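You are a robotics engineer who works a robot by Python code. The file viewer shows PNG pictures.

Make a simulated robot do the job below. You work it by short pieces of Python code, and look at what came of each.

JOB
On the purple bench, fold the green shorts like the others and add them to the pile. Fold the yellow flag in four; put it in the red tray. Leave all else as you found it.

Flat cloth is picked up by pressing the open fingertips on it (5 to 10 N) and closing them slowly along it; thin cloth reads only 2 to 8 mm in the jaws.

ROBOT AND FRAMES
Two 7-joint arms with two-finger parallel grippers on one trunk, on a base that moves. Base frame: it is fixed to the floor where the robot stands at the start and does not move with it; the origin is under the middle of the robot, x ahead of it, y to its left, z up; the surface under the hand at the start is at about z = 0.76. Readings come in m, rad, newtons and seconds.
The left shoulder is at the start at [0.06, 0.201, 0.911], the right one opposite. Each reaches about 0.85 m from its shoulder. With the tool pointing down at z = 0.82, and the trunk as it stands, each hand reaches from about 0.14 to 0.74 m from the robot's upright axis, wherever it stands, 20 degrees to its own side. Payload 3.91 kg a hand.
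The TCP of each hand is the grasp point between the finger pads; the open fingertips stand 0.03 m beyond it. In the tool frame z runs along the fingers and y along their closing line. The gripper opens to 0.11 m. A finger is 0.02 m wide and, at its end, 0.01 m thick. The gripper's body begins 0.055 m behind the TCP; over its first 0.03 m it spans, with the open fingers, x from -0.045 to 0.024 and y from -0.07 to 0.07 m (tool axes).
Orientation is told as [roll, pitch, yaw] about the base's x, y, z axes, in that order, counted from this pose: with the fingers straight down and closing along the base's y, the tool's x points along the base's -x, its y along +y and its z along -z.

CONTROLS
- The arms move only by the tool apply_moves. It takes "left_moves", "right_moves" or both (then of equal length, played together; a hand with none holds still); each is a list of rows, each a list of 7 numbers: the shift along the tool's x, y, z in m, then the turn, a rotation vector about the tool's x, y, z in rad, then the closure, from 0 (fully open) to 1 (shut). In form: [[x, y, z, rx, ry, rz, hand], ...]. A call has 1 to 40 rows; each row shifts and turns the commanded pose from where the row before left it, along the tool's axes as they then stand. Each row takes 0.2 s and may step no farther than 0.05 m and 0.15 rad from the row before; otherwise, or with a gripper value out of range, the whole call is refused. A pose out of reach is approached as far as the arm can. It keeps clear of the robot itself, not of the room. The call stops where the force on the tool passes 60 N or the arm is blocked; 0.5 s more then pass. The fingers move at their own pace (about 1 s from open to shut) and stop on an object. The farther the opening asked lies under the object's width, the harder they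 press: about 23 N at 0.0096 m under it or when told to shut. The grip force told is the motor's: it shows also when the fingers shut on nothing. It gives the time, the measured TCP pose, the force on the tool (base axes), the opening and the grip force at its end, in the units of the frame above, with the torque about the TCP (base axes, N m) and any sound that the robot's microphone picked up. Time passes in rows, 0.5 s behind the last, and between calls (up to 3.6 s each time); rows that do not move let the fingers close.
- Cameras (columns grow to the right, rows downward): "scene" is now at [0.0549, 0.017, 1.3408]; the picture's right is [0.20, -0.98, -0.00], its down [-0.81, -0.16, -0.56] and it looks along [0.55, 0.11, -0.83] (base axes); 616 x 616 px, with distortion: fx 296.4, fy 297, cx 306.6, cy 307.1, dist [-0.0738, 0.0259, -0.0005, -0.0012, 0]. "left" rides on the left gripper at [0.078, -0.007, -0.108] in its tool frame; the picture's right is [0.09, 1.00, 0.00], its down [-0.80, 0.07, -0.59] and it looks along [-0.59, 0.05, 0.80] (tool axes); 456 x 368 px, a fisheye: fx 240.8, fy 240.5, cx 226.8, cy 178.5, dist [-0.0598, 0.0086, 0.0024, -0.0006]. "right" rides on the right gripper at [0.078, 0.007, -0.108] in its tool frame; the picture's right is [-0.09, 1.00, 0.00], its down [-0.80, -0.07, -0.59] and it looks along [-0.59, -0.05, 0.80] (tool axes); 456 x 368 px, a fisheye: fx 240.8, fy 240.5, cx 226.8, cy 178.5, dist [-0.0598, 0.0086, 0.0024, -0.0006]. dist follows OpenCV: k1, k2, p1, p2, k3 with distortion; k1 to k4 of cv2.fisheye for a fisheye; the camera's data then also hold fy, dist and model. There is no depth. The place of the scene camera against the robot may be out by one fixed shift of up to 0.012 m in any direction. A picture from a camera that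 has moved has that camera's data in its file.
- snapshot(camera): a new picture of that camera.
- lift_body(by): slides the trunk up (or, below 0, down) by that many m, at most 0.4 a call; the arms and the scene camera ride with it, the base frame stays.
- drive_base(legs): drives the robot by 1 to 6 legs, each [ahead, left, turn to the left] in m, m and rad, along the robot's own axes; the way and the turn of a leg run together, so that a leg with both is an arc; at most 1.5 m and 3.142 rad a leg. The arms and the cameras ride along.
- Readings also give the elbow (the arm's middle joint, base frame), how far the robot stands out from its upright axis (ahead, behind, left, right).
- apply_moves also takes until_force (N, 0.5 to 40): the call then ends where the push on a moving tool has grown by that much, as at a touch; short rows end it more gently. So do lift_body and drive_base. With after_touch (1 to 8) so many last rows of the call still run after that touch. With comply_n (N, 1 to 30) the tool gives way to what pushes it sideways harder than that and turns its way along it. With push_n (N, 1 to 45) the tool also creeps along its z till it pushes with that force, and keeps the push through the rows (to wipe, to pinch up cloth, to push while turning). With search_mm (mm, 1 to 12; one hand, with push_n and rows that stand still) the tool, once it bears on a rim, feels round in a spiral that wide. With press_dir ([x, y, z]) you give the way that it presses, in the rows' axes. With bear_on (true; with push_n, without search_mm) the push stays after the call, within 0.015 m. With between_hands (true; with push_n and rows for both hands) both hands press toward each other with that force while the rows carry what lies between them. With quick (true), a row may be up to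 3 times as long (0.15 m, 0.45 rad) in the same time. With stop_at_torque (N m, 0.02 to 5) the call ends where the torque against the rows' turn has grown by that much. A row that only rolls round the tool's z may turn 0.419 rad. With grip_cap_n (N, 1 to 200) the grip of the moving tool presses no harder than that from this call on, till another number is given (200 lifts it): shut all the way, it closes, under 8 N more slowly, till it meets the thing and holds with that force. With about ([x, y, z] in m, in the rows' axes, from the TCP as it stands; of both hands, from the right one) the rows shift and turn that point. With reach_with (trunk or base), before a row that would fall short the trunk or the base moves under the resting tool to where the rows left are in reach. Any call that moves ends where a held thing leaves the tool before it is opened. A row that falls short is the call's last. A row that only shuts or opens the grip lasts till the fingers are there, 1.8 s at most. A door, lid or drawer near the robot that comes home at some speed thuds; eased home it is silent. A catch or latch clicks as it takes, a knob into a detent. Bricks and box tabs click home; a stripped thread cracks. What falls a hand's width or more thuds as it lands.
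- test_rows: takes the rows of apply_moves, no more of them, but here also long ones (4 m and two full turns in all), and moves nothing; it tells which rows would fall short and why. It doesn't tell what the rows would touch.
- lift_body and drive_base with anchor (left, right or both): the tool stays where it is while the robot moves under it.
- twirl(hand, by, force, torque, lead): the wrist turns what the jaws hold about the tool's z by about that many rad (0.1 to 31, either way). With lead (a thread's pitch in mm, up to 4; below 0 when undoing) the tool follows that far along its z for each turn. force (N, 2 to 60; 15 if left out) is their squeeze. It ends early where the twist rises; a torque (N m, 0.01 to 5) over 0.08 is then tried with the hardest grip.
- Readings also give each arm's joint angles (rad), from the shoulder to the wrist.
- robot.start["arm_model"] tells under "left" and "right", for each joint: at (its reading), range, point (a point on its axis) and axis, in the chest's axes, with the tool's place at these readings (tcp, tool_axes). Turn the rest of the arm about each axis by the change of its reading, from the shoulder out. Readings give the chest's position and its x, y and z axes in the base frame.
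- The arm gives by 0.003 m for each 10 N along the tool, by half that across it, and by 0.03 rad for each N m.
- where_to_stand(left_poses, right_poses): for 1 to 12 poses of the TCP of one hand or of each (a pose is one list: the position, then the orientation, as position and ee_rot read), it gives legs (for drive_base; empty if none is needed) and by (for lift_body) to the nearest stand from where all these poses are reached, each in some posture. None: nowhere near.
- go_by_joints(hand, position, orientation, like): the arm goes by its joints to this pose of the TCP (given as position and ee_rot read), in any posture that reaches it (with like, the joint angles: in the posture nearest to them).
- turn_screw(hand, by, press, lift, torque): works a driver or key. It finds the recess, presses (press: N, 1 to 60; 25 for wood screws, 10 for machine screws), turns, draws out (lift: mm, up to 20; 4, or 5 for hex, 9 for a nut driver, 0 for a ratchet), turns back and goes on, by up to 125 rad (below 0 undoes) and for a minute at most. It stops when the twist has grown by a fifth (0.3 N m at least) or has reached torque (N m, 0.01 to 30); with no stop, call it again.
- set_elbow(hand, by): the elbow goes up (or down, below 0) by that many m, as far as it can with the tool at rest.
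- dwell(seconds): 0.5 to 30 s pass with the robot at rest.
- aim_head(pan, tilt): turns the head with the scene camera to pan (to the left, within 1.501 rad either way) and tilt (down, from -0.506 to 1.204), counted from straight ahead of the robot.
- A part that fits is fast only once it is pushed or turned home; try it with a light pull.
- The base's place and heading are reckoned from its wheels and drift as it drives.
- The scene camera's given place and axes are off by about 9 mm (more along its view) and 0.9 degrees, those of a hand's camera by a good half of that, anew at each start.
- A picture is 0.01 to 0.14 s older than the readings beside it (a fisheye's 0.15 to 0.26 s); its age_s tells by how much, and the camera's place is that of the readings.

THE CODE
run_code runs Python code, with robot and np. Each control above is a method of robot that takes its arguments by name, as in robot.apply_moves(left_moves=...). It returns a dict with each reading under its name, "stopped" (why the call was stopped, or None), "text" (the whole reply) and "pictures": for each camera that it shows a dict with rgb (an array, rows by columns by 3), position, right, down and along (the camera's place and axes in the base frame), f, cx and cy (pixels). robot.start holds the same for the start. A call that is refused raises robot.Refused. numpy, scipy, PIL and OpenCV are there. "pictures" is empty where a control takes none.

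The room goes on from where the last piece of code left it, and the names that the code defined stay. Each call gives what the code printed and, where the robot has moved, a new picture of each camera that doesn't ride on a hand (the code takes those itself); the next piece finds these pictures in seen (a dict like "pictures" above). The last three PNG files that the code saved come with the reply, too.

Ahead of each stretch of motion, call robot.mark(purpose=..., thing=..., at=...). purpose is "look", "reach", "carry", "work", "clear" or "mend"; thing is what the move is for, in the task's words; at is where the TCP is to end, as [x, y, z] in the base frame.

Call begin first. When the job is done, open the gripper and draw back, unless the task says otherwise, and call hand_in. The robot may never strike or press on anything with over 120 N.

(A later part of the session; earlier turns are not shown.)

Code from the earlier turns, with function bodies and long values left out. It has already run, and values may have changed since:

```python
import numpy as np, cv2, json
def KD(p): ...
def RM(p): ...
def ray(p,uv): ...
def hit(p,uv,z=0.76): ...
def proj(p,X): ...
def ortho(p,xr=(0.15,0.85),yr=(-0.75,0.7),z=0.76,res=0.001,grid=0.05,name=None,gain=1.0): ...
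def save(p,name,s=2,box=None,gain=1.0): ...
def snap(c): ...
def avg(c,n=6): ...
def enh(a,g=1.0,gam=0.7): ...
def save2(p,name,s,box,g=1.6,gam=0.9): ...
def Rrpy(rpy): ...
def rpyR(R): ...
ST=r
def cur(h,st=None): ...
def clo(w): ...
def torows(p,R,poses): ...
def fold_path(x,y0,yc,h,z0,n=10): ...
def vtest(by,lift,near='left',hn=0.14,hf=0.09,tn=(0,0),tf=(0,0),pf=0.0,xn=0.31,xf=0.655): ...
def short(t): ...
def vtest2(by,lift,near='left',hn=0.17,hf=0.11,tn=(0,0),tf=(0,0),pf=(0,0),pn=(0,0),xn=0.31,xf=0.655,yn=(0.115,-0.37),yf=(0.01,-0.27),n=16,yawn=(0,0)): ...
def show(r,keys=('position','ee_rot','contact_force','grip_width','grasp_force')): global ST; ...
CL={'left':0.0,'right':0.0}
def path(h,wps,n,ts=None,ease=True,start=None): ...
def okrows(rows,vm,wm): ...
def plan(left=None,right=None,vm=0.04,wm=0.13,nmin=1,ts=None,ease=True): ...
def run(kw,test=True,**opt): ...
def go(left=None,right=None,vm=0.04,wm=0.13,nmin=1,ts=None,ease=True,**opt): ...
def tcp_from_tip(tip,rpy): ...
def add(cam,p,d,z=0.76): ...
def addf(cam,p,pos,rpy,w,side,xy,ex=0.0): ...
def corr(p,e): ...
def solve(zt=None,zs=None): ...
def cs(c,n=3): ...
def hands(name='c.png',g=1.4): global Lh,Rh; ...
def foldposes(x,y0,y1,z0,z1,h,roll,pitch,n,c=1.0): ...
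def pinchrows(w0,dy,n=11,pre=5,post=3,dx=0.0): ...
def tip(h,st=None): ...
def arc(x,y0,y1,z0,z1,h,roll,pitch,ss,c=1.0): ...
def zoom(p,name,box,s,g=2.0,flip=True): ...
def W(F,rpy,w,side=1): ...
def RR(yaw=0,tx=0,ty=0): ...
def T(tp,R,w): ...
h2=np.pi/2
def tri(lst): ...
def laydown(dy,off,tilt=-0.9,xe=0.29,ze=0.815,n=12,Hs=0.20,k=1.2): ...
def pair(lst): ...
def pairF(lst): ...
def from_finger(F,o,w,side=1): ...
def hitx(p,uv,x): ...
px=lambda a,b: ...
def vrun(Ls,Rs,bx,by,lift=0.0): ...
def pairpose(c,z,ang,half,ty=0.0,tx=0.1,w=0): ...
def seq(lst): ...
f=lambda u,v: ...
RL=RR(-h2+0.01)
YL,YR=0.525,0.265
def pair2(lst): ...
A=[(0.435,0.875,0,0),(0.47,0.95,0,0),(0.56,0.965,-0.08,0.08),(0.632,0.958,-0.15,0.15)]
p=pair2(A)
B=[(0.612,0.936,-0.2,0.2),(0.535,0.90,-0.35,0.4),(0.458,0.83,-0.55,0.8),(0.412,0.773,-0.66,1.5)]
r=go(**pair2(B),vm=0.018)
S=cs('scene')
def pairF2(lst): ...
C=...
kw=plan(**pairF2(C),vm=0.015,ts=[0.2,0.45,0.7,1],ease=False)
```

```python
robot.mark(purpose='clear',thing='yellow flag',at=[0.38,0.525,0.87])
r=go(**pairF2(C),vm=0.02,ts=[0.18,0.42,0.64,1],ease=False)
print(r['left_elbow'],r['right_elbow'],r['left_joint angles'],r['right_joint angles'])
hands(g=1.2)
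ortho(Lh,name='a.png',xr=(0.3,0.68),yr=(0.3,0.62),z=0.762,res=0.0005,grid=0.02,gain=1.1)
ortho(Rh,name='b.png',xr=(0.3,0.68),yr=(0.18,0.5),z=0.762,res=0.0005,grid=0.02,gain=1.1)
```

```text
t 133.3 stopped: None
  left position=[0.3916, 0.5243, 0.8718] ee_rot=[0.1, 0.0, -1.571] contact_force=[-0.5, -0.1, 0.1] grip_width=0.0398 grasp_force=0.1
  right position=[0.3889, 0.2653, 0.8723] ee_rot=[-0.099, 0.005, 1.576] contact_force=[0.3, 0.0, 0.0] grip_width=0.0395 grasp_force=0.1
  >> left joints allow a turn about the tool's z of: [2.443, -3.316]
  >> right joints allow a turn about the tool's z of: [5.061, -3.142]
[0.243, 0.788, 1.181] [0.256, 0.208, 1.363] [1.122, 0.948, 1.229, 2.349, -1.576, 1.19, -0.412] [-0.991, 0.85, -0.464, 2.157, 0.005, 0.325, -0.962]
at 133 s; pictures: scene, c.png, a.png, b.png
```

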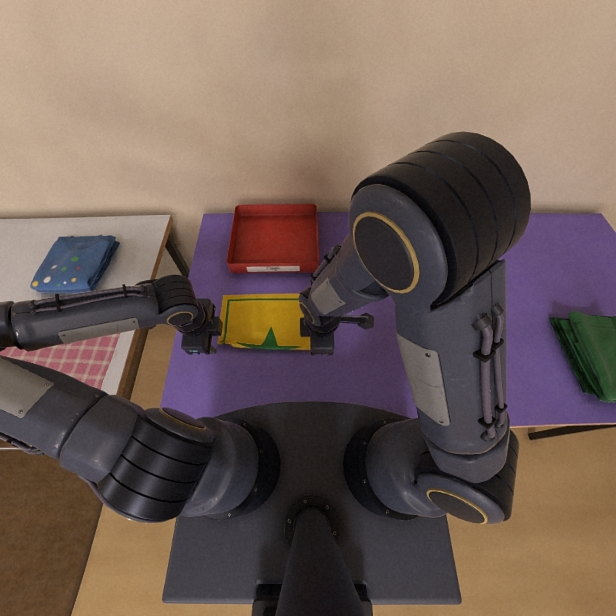

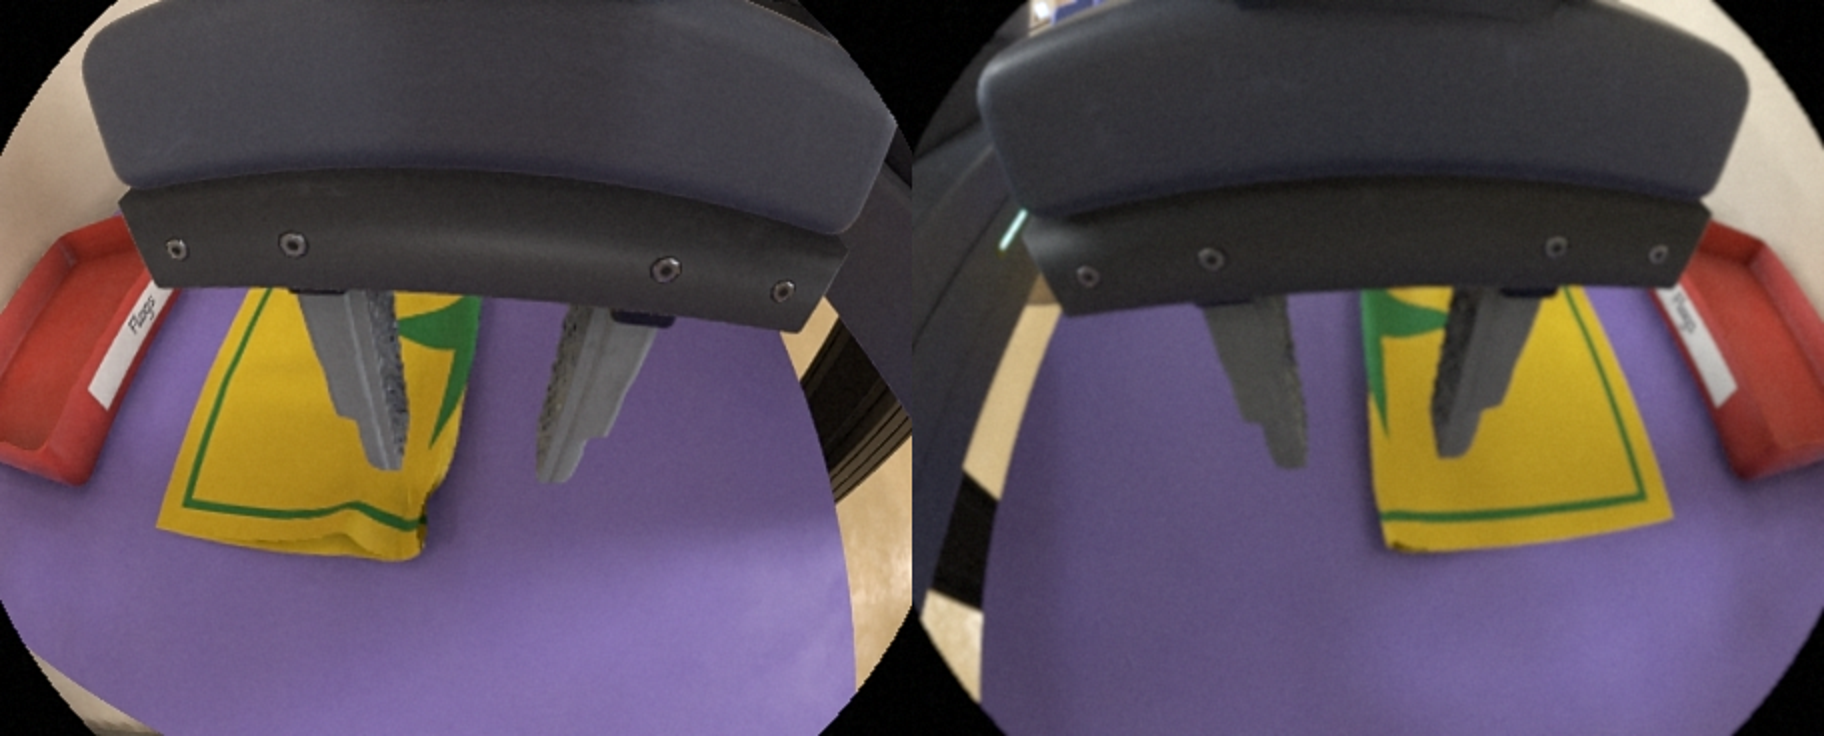

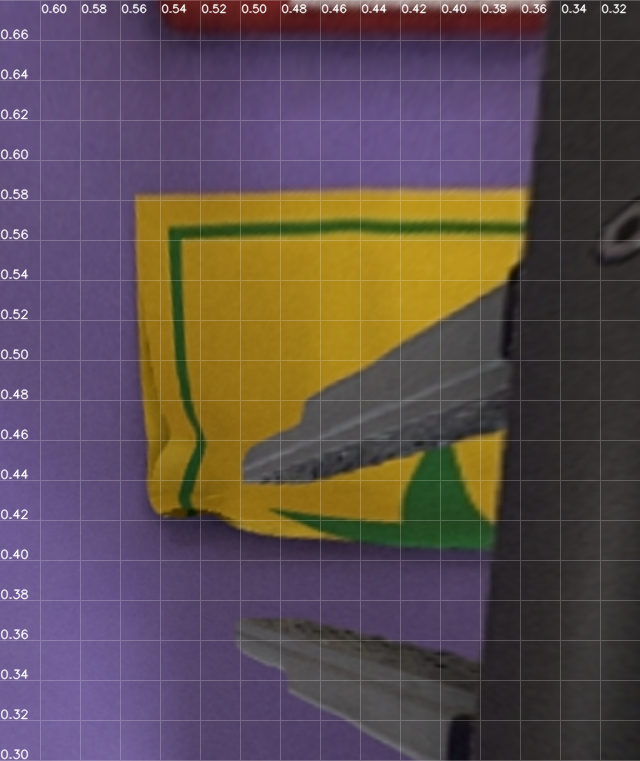

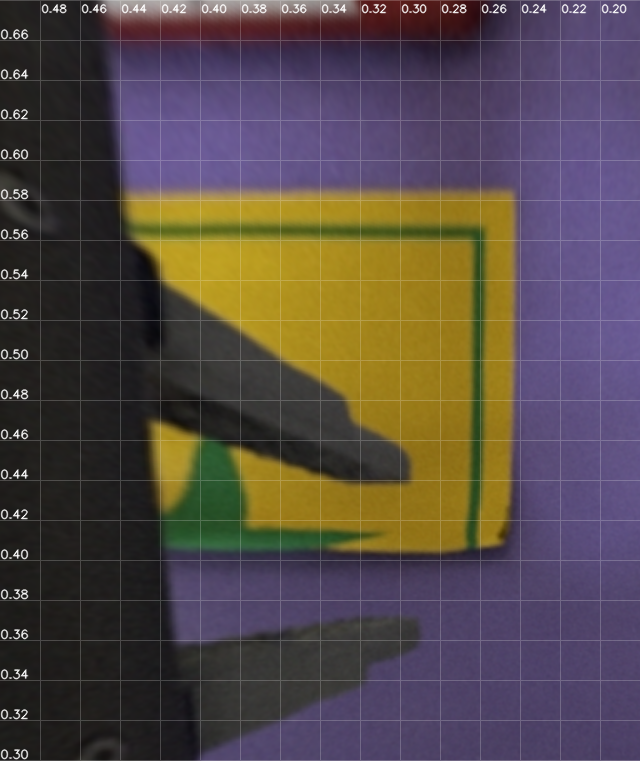

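```python
zoom(Lh,'a.png',(130,180,260,295),9,g=1.3)
zoom(Rh,'b.png',(200,190,330,295),9,g=1.3)
S=cs('scene'); zoom(S,'c.png',(205,285,325,365),10,g=1.3,flip=False)
```

```text
at 133 s; pictures: a.png, b.png, c.png
```

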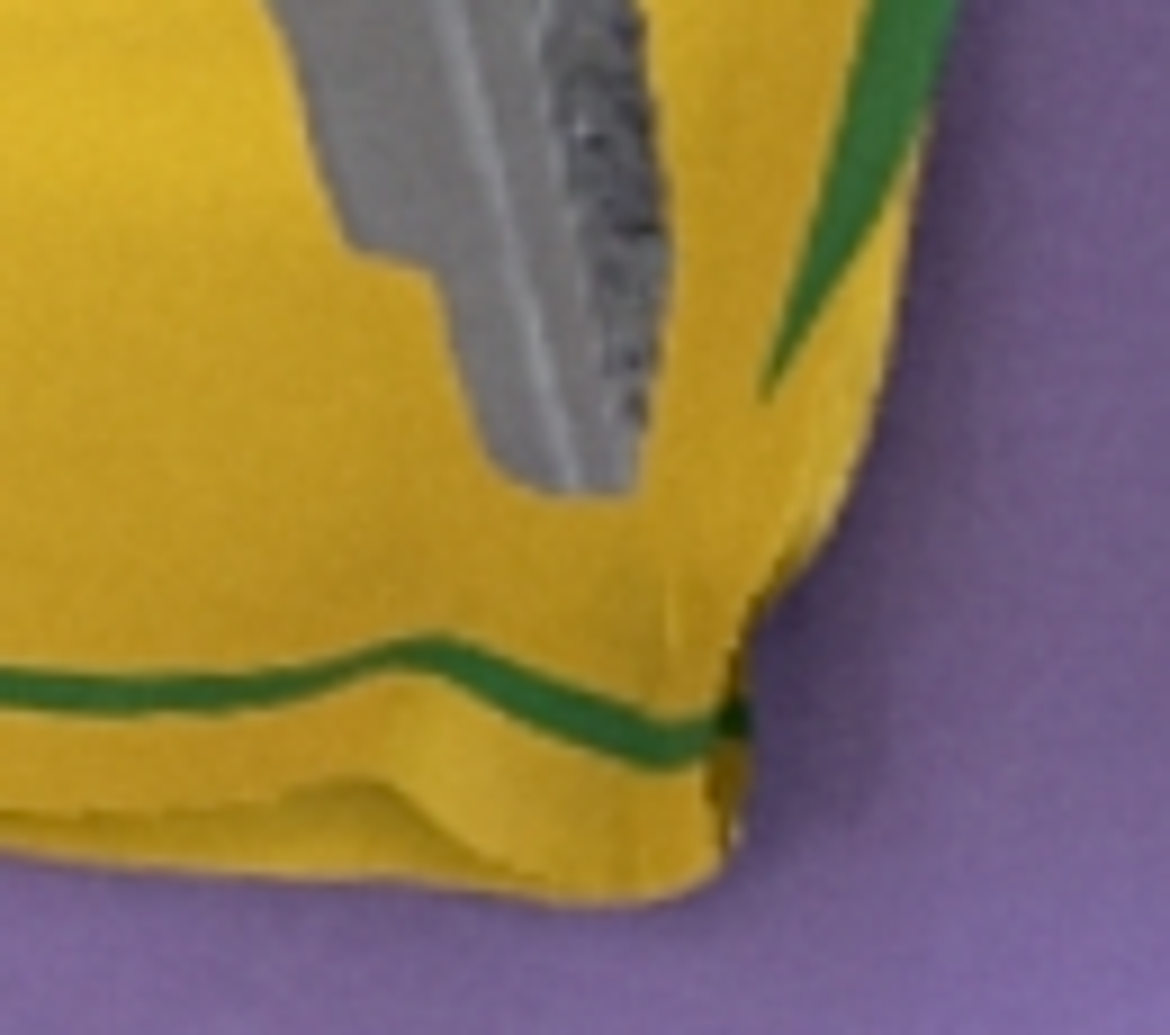

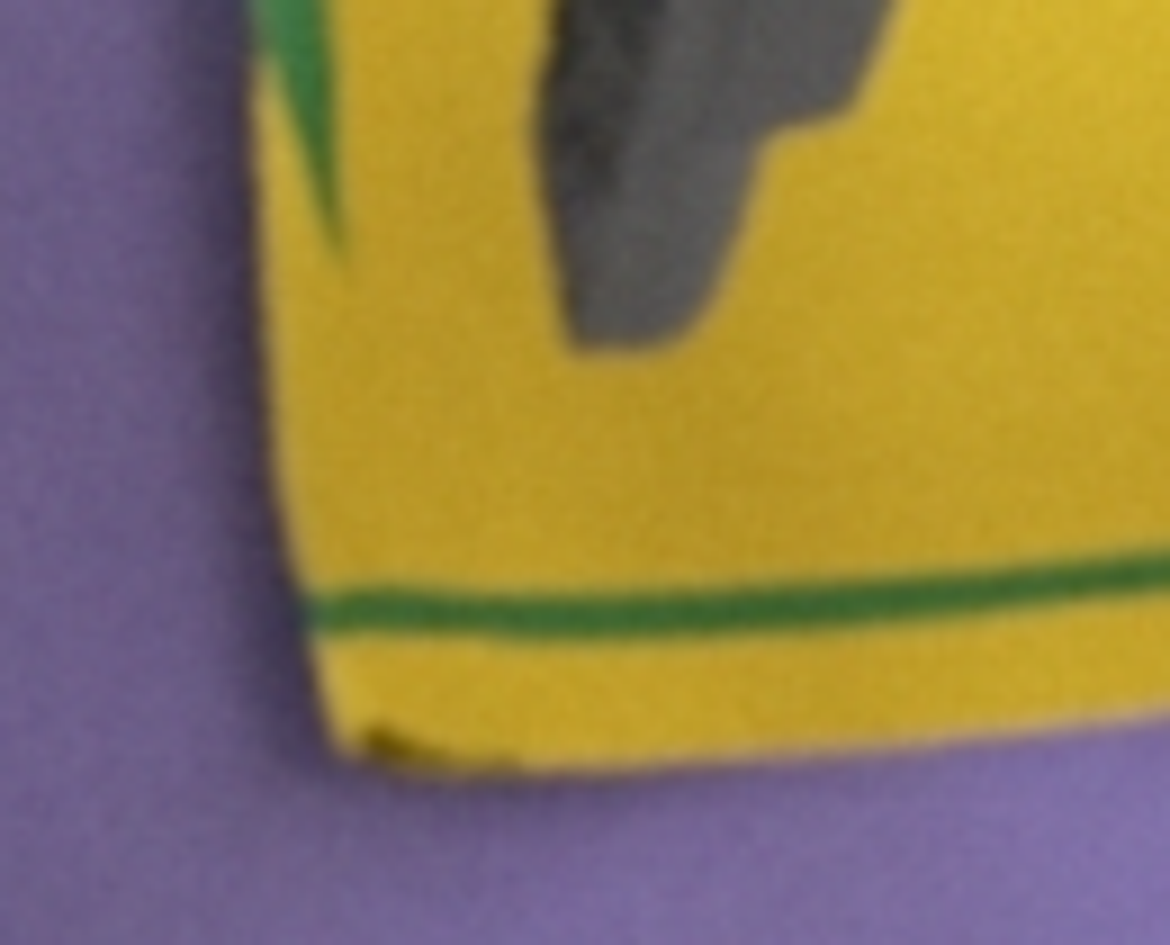

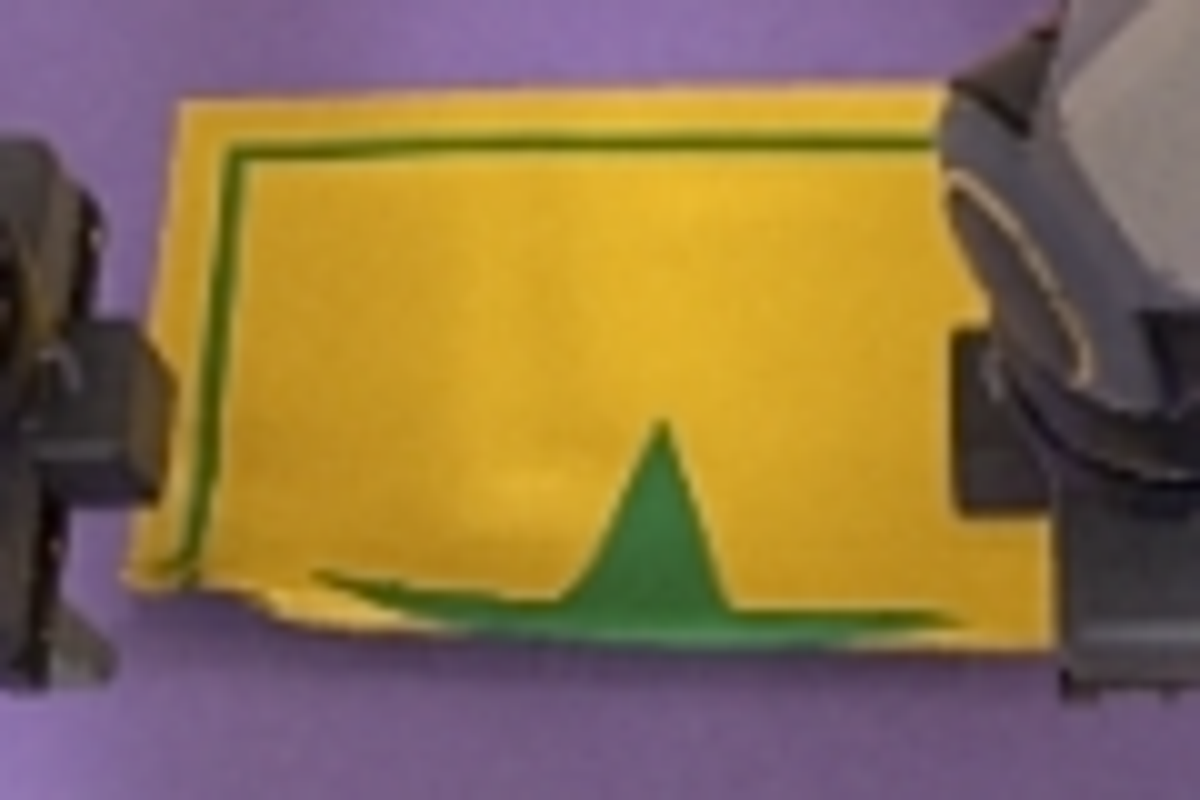

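```python
sp=lambda a,b:np.array([205+a/10-.5,285+b/10-.5])
lp=lambda a,b:f(130+a/9-.5,180+b/9-.5)
rp=lambda a,b:f(200+a/9-.5,190+b/9-.5)
print('star left tip',tri([(S,sp(312,572)),(Lh,lp(766,402))]))
print('star right tip',tri([(S,sp(962,621)),(Rh,rp(343,258))]))
print('concave right',tri([(S,sp(730,609)),(Rh,proj(Rh,[0.416,0.376,0.762])[0])]))
print('concave left',tri([(S,sp(558,601)),(Lh,proj(Lh,[0.419,0.419,0.762])[0])]))
print('left corner',tri([(S,sp(124,575)),(Lh,lp(735,850))]))
print('left border at fold',tri([(S,sp(185,578)),(Lh,lp(730,720))]))
ortho(S,name='b.png',xr=(0.33,0.63),yr=(0.2,0.6),z=0.762,res=0.0004,grid=0.02,gain=1.3)
bxy=np.array(r['robot x, y, heading'][:2]); yc=0.396
for sg in (1,-1):
    second=[((0.47,yc),0.85,sg*0.8,0.10),((0.495,yc),0.81,sg*h2,0.07),((0.495,yc),0.76,sg*h2,0.07),((0.5,yc),0.92,sg*h2,0.07),((0.6,yc),0.96,sg*0.8,0.07)]
    tray=[((0.75,yc),0.96,0,0.07,-0.5,0.1),((0.885,yc),0.90,0,0.07,-0.75,0.1),((0.82,yc),0.83,0,0.07,-0.65,0.1),((0.75,yc),0.775,0,0.07,-0.5,0.1)]
    print('second',sg,vrun(*seq(second+tray),*bxy))
```

```text
star left tip (array([0.4231, 0.4887, 0.7671]), [[0.1, -0.3], [-0.8, -0.4]])
star right tip (array([0.4145, 0.3125, 0.7532]), [[-0.1, -0.4], [0.8, -0.5]])
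concave right (array([0.4148, 0.3753, 0.762 ]), [[-0.1, -0.5], [0.9, -0.4]])
concave left (array([0.417 , 0.4214, 0.7637]), [[0.1, -0.6], [-1.4, -0.6]])
left corner (array([0.4211, 0.5405, 0.7673]), [[-0.0, 0.0], [0.1, 0.1]])
left border at fold (array([0.4234, 0.5249, 0.7622]), [[0.1, -0.3], [-0.8, -0.4]])
second 1 {}
second -1 {}
at 133 s; pictures: scene, b.png
```

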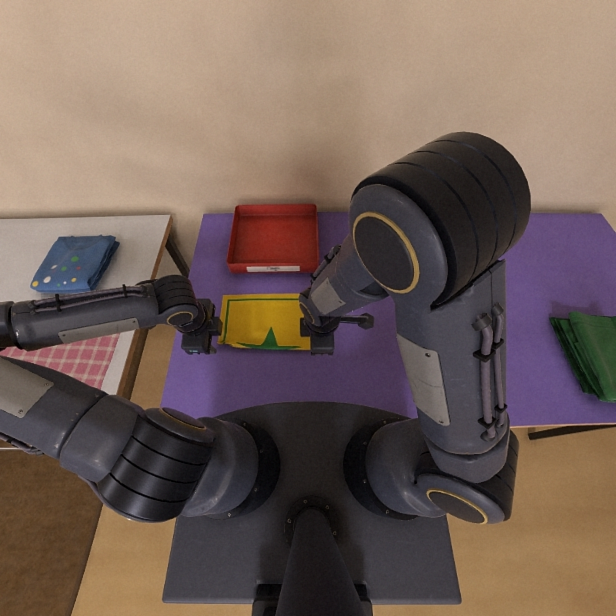

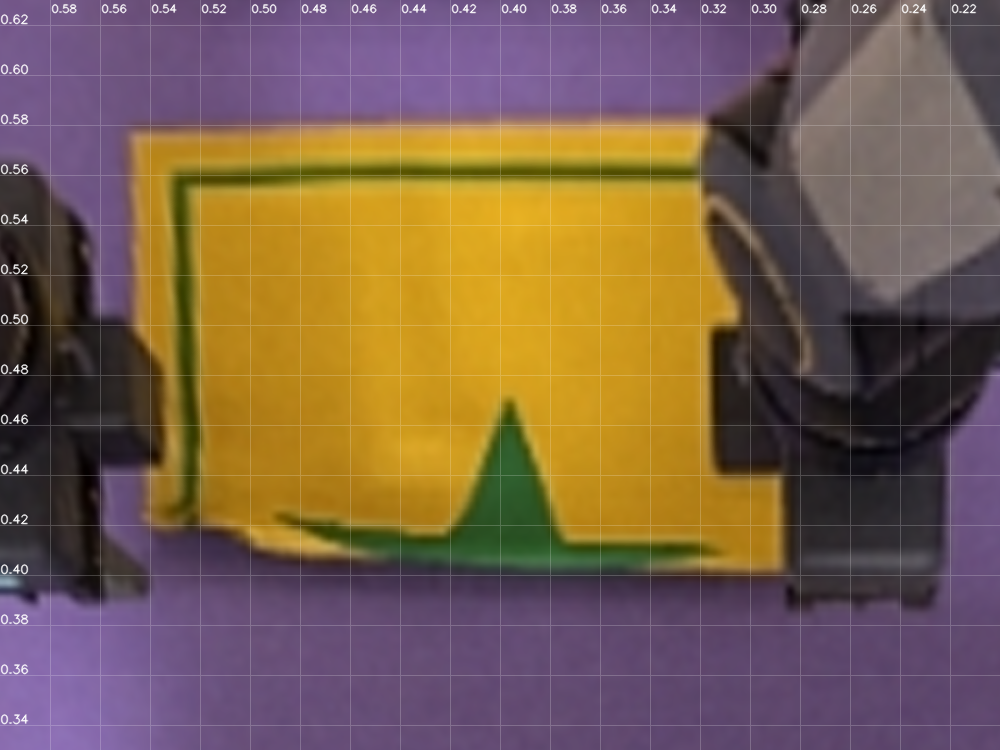

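```python
print('before:',ST['time'],ST['left_position'],ST['right_position'],CL)
yc=0.396
Ls,Rs=seq([((0.45,yc),0.855,0.75,0.11,0,0.06,0.06),((0.493,yc),0.825,h2,0.07,0,0.1,0.08)])
robot.mark(purpose='reach',thing='yellow flag, line of the second fold',at=[0.425,yc,0.79])
r=go(left=Ls,right=Rs,ts=[0.5,1])
if r:
    print(r['left_elbow'],r['right_elbow'])
    hands(g=1.2)
    ortho(Lh,name='a.png',xr=(0.33,0.65),yr=(0.2,0.6),z=0.762,res=0.0004,grid=0.02,gain=1.1)
    ortho(Rh,name='b.png',xr=(0.33,0.65),yr=(0.2,0.6),z=0.762,res=0.0004,grid=0.02,gain=1.1)
```

```text
before: 133.3 [0.3916, 0.5243, 0.8718] [0.3889, 0.2653, 0.8723] {'left': 0.6363636363636364, 'right': 0.6363636363636364}
t 137.0 stopped: None
  left position=[0.4208, 0.3965, 0.854] ee_rot=[0.009, -0.098, -0.002] contact_force=[-0.3, -0.3, 0.3] grip_width=0.0798 grasp_force=0.1
  right position=[0.5664, 0.3963, 0.8546] ee_rot=[0.002, -0.098, 3.138] contact_force=[0.1, -0.2, -0.2] grip_width=0.0798 grasp_force=0.0
  >> left joints allow a turn about the tool's z of: [4.538, -1.396]
  >> right joints allow a turn about the tool's z of: [5.934, -0.698]
[0.382, 0.69, 1.156] [0.399, 0.203, 1.223]
at 137 s; pictures: scene, c.png, a.png, b.png
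```

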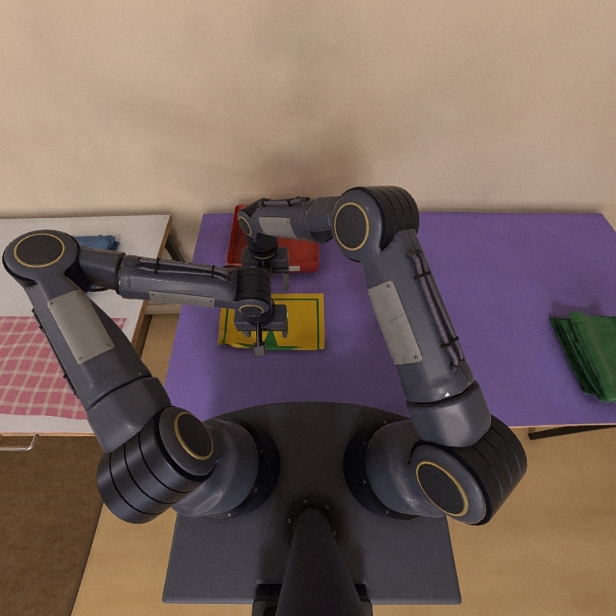

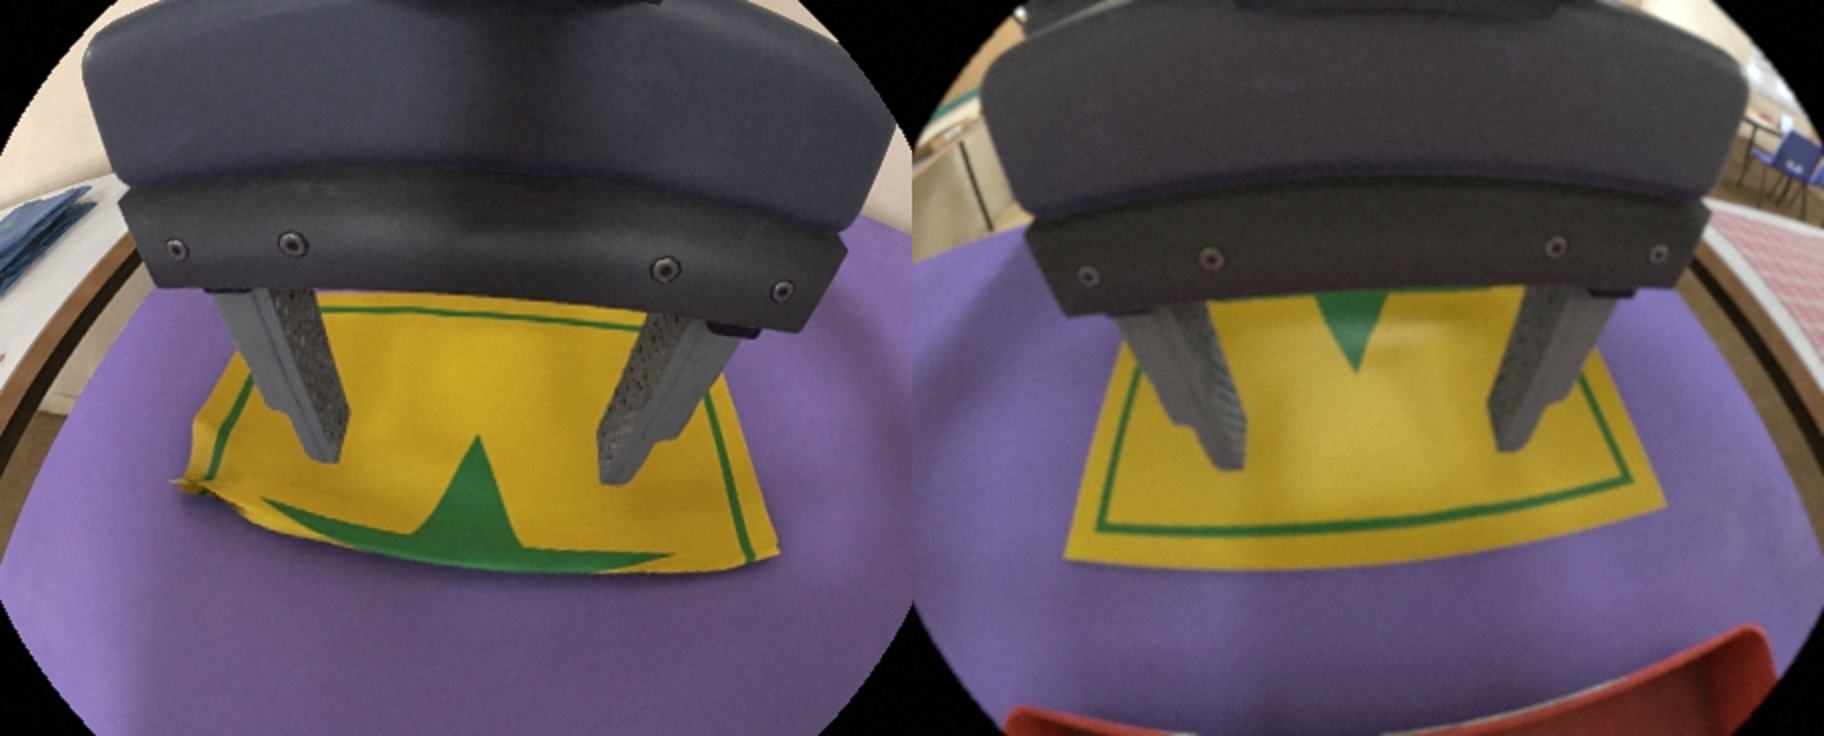

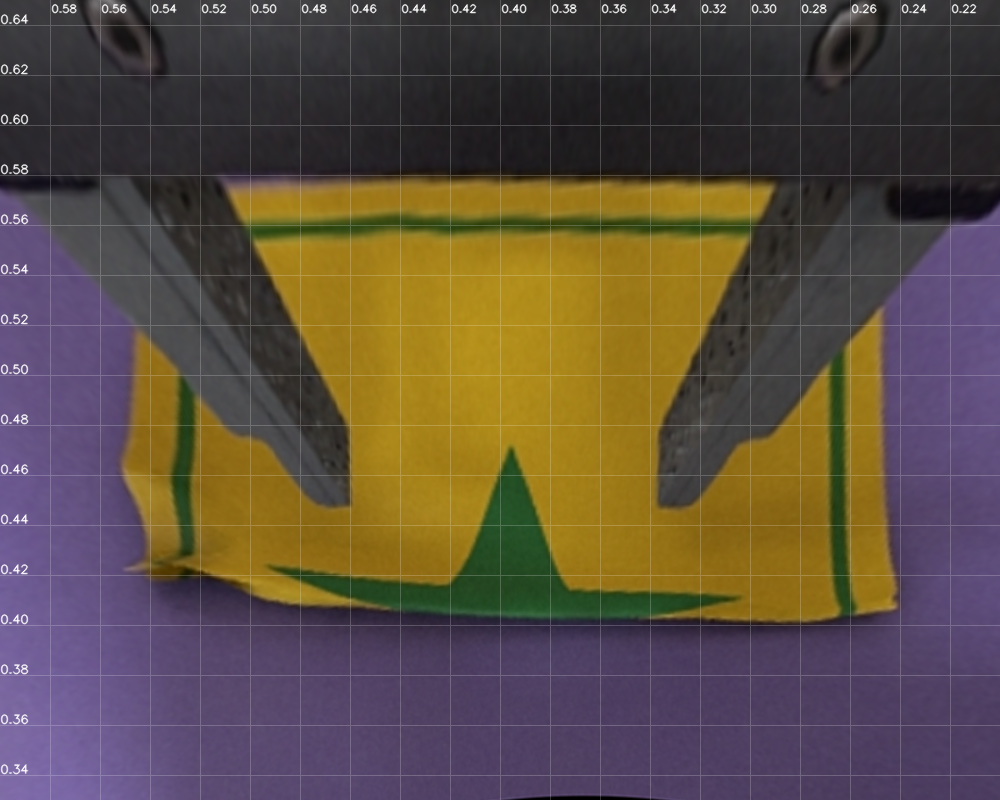

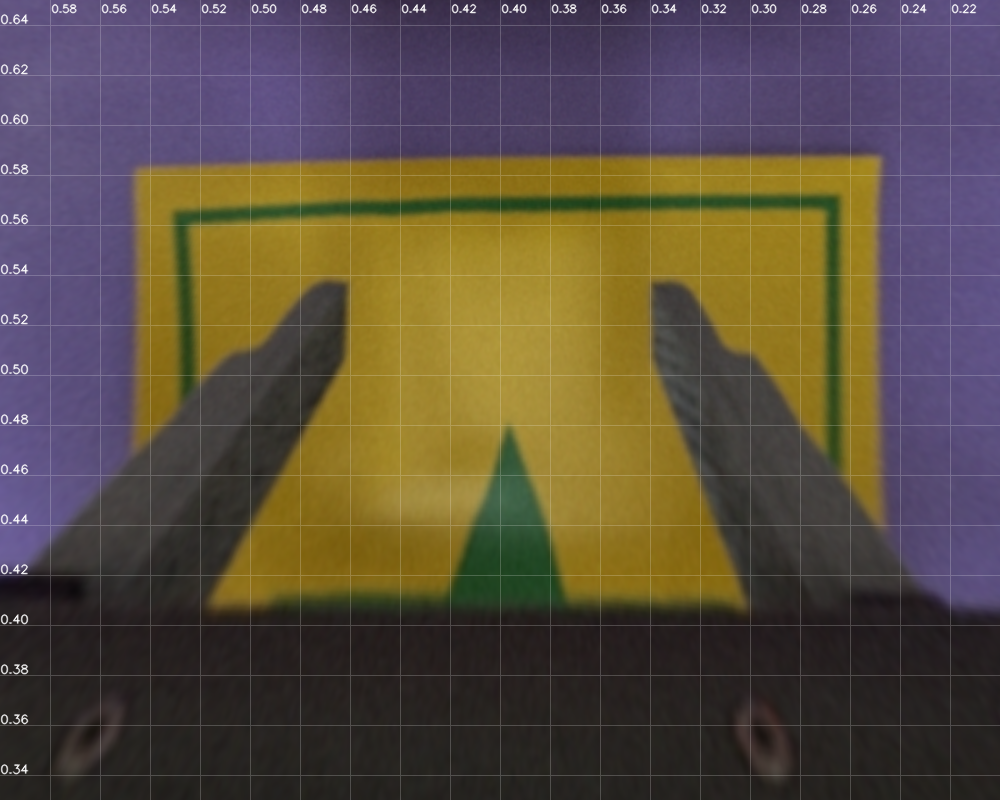

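```python
yc=0.3965; XN,XF=0.419,0.561; HALF=(XF-XN)/2; xc=(XN+XF)/2
second=[((xc,yc),0.78,h2,HALF,0,0,0.06),((xc,yc),0.755,h2,HALF,0,0,0.06)]
rest=[((xc+0.01,yc),0.90,h2,HALF,0,0),((0.6,yc),0.95,0.8,HALF,-0.15,0),((0.75,yc),0.96,0,HALF,-0.5,0),((0.885,yc),0.90,0,HALF,-0.75,0),((0.82,yc),0.83,0,HALF,-0.65,0),((0.74,yc),0.775,0,HALF,-0.5,0)]
chk=vrun(*seq(second+rest),*bxy); print(chk)
if not chk:
    Ls,Rs=seq(second)
    r=go(left=Ls,right=Rs,vm=0.009,ease=False,until_force=3)
    hands(g=1.2)
```

```text
{}
t 140.5 stopped: stopped in row 8 (left hand): the force on the tool changed by as much as was asked; the commanded pose now lies on the row's line, as far along as the tool got
  left position=[0.4187, 0.396, 0.7918] ee_rot=[-0.004, -0.002, 0.0] contact_force=[-0.4, -0.3, 1.1] grip_width=0.0607 grasp_force=0.0
  right position=[0.5619, 0.3971, 0.7918] ee_rot=[0.0, -0.003, 3.136] contact_force=[0.5, 0.0, 0.6] grip_width=0.0597 grasp_force=1.0
  >> left joints allow a turn about the tool's z of: [4.363, -1.571]
  >> right joints allow a turn about the tool's z of: [5.236, -0.873]
  >> stopped in row 8 (left hand): the force on the tool changed by as much as was asked; the commanded pose now lies on the row's line, as far along as the tool got
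at 140 s; pictures: scene, c.png
```

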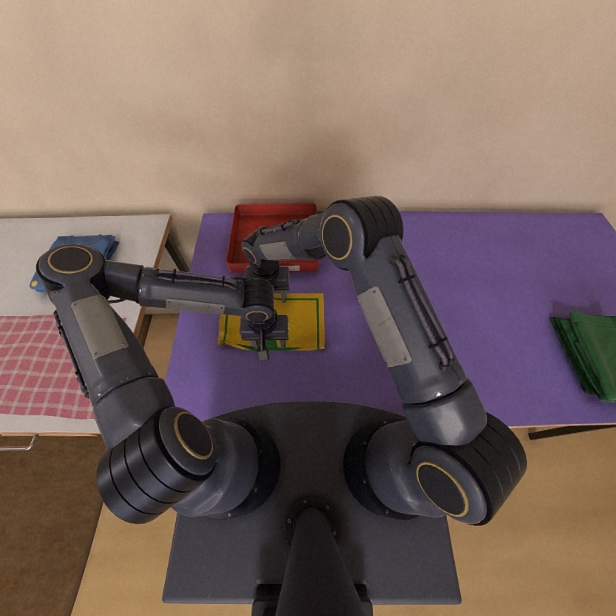

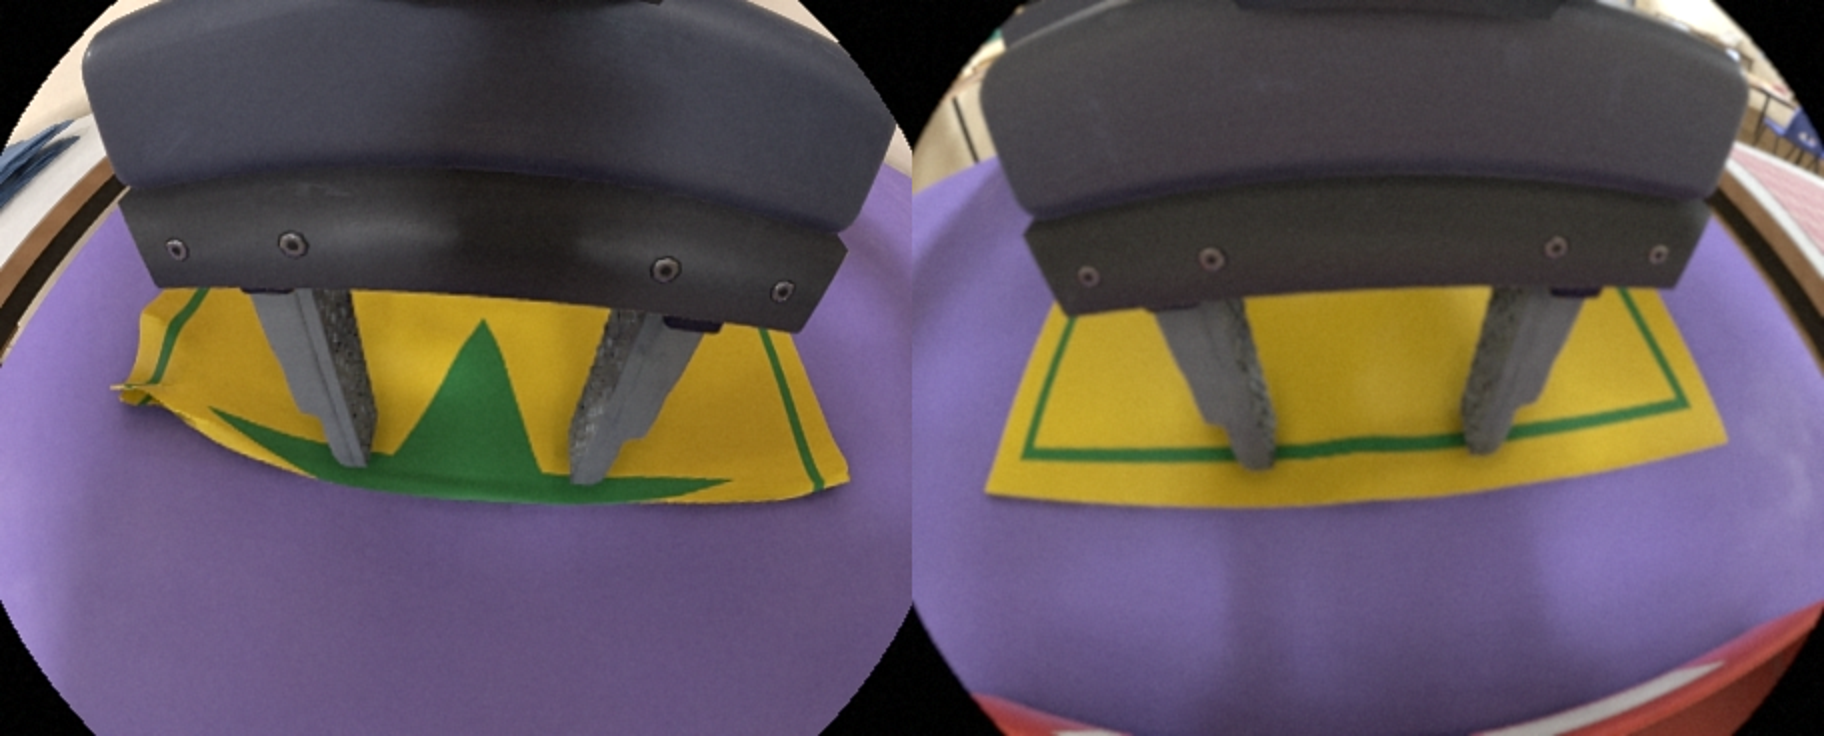

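```python
r=run(dict(left_moves=pinchrows(0.06,0,n=14,pre=4,post=2),right_moves=pinchrows(0.06,0,n=14,pre=4,post=2)),test=False,push_n=6)
hands(g=1.2)
print('near cam corners',hit(Lh,[f(125/2,400/2)],0.762).round(3))
ortho(Rh,name='b.png',xr=(0.45,0.65),yr=(0.2,0.6),z=0.762,res=0.0004,grid=0.02,gain=1.1)
zoom(Lh,'a.png',(170,150,310,290),6,g=1.3)
```

```text
t 166.0 stopped: None
  left position=[0.4185, 0.396, 0.7915] ee_rot=[-0.007, 0.0, -0.002] contact_force=[0.5, -0.9, 5.9] grip_width=0.0027 grasp_force=11.6
  right position=[0.5617, 0.3966, 0.7916] ee_rot=[-0.003, 0.0, -3.138] contact_force=[0.0, 0.2, 6.3] grip_width=0.0025 grasp_force=2.8
  >> left joints allow a turn about the tool's z of: [4.363, -1.571]
  >> right joints allow a turn about the tool's z of: [5.236, -0.873]
near cam corners [[0.419 0.537 0.762]]
at 166 s; pictures: scene, c.png, b.png, a.png
```

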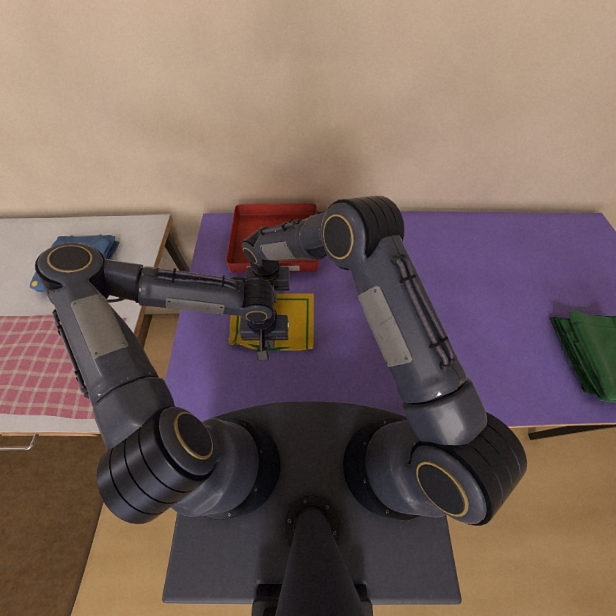

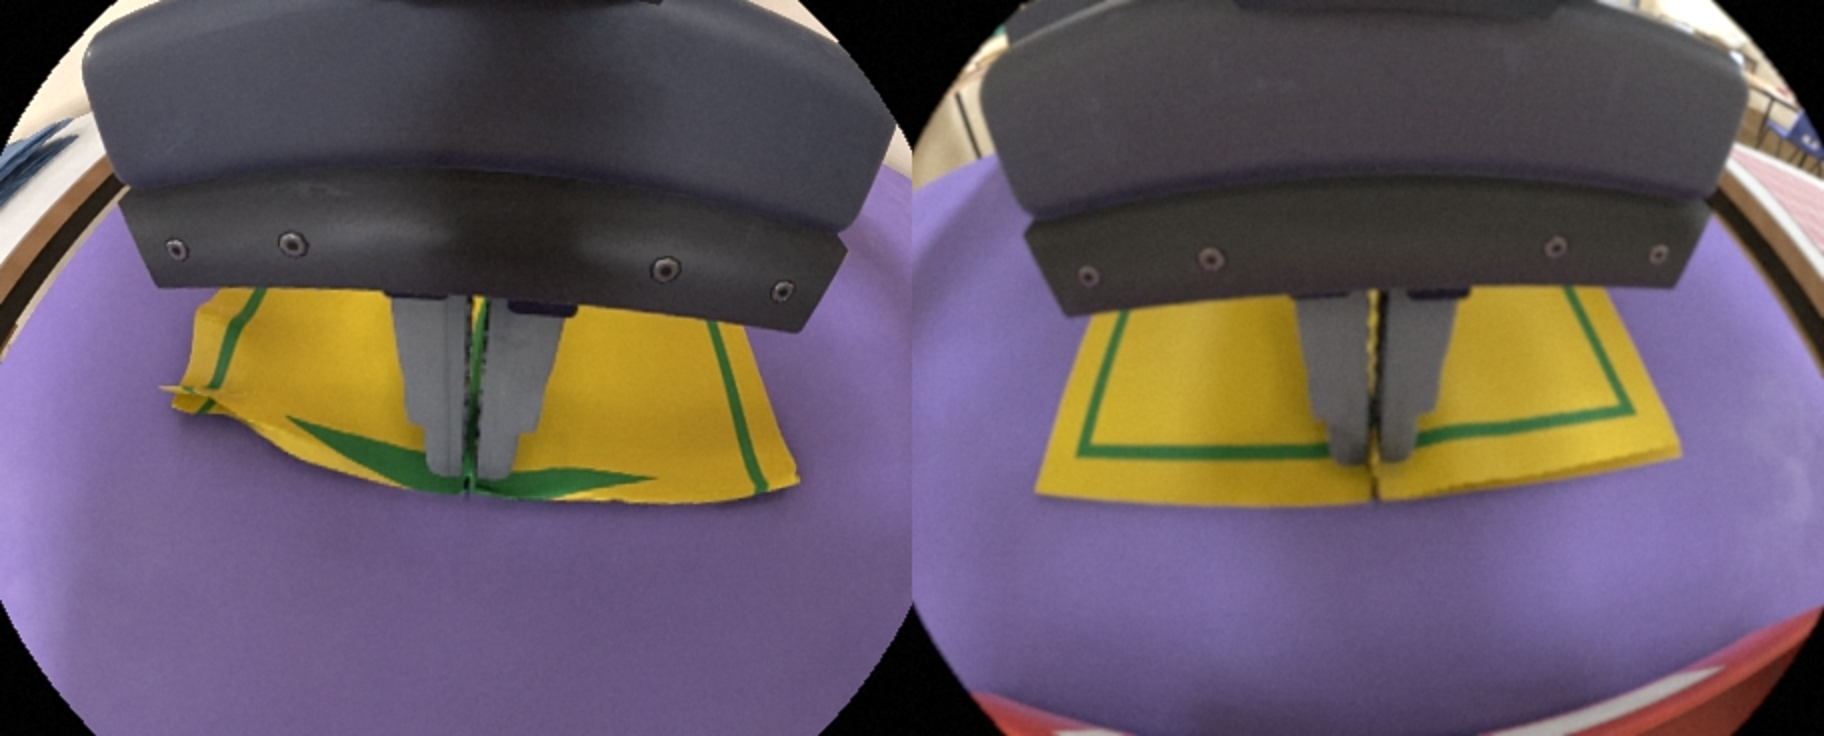

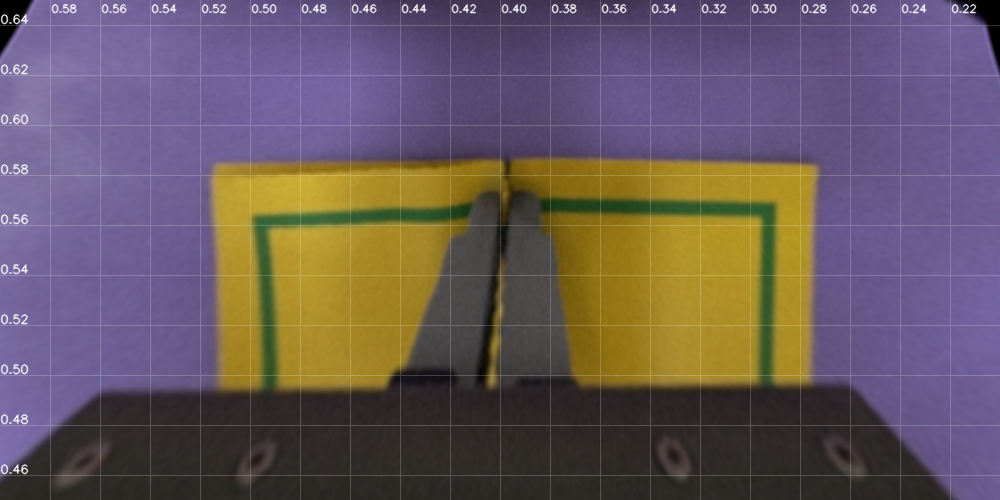

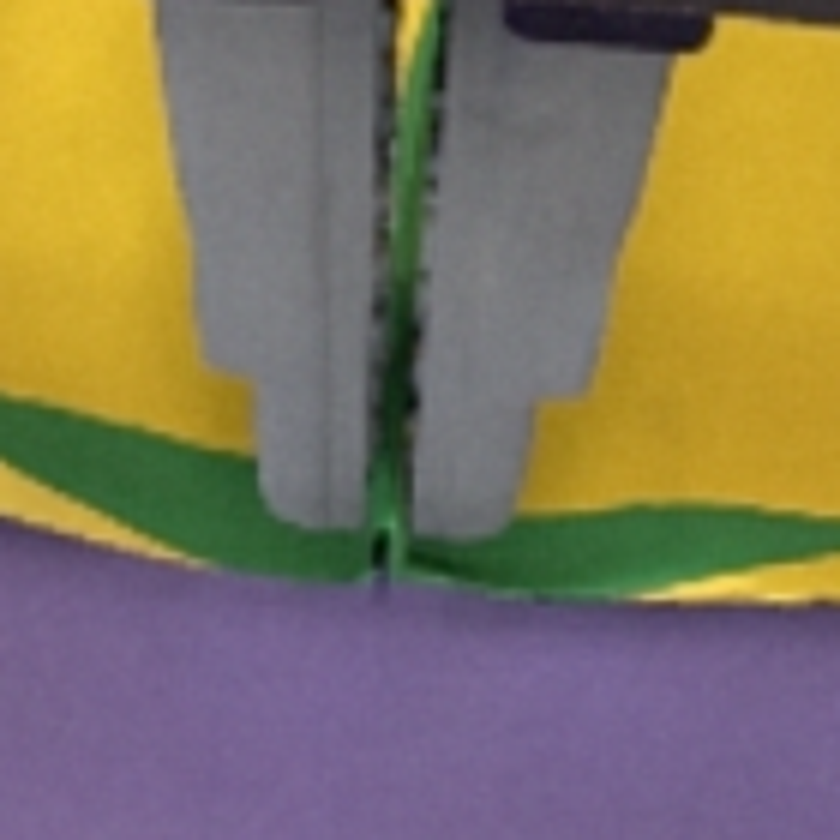

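```python
HALF=0.0705
robot.mark(purpose='work',thing='yellow flag, second fold',at=[0.43,yc,0.94])
Ls,Rs=seq([((xc+0.002,yc),0.825,h2,HALF,0,0,0)])
r=go(left=Ls,right=Rs,vm=0.012)
hands(g=1.2)
```

```text
t 168.2 stopped: None
  left position=[0.421, 0.3963, 0.8531] ee_rot=[0.002, 0.002, 0.007] contact_force=[-0.2, -0.5, 0.5] grip_width=0.0027 grasp_force=11.5
  right position=[0.5617, 0.3965, 0.8528] ee_rot=[-0.003, -0.002, 3.136] contact_force=[0.2, -0.4, -0.1] grip_width=0.0025 grasp_force=2.4
  >> left joints allow a turn about the tool's z of: [4.363, -1.571]
  >> right joints allow a turn about the tool's z of: [4.189, -0.873]
at 168 s; pictures: scene, c.png
```

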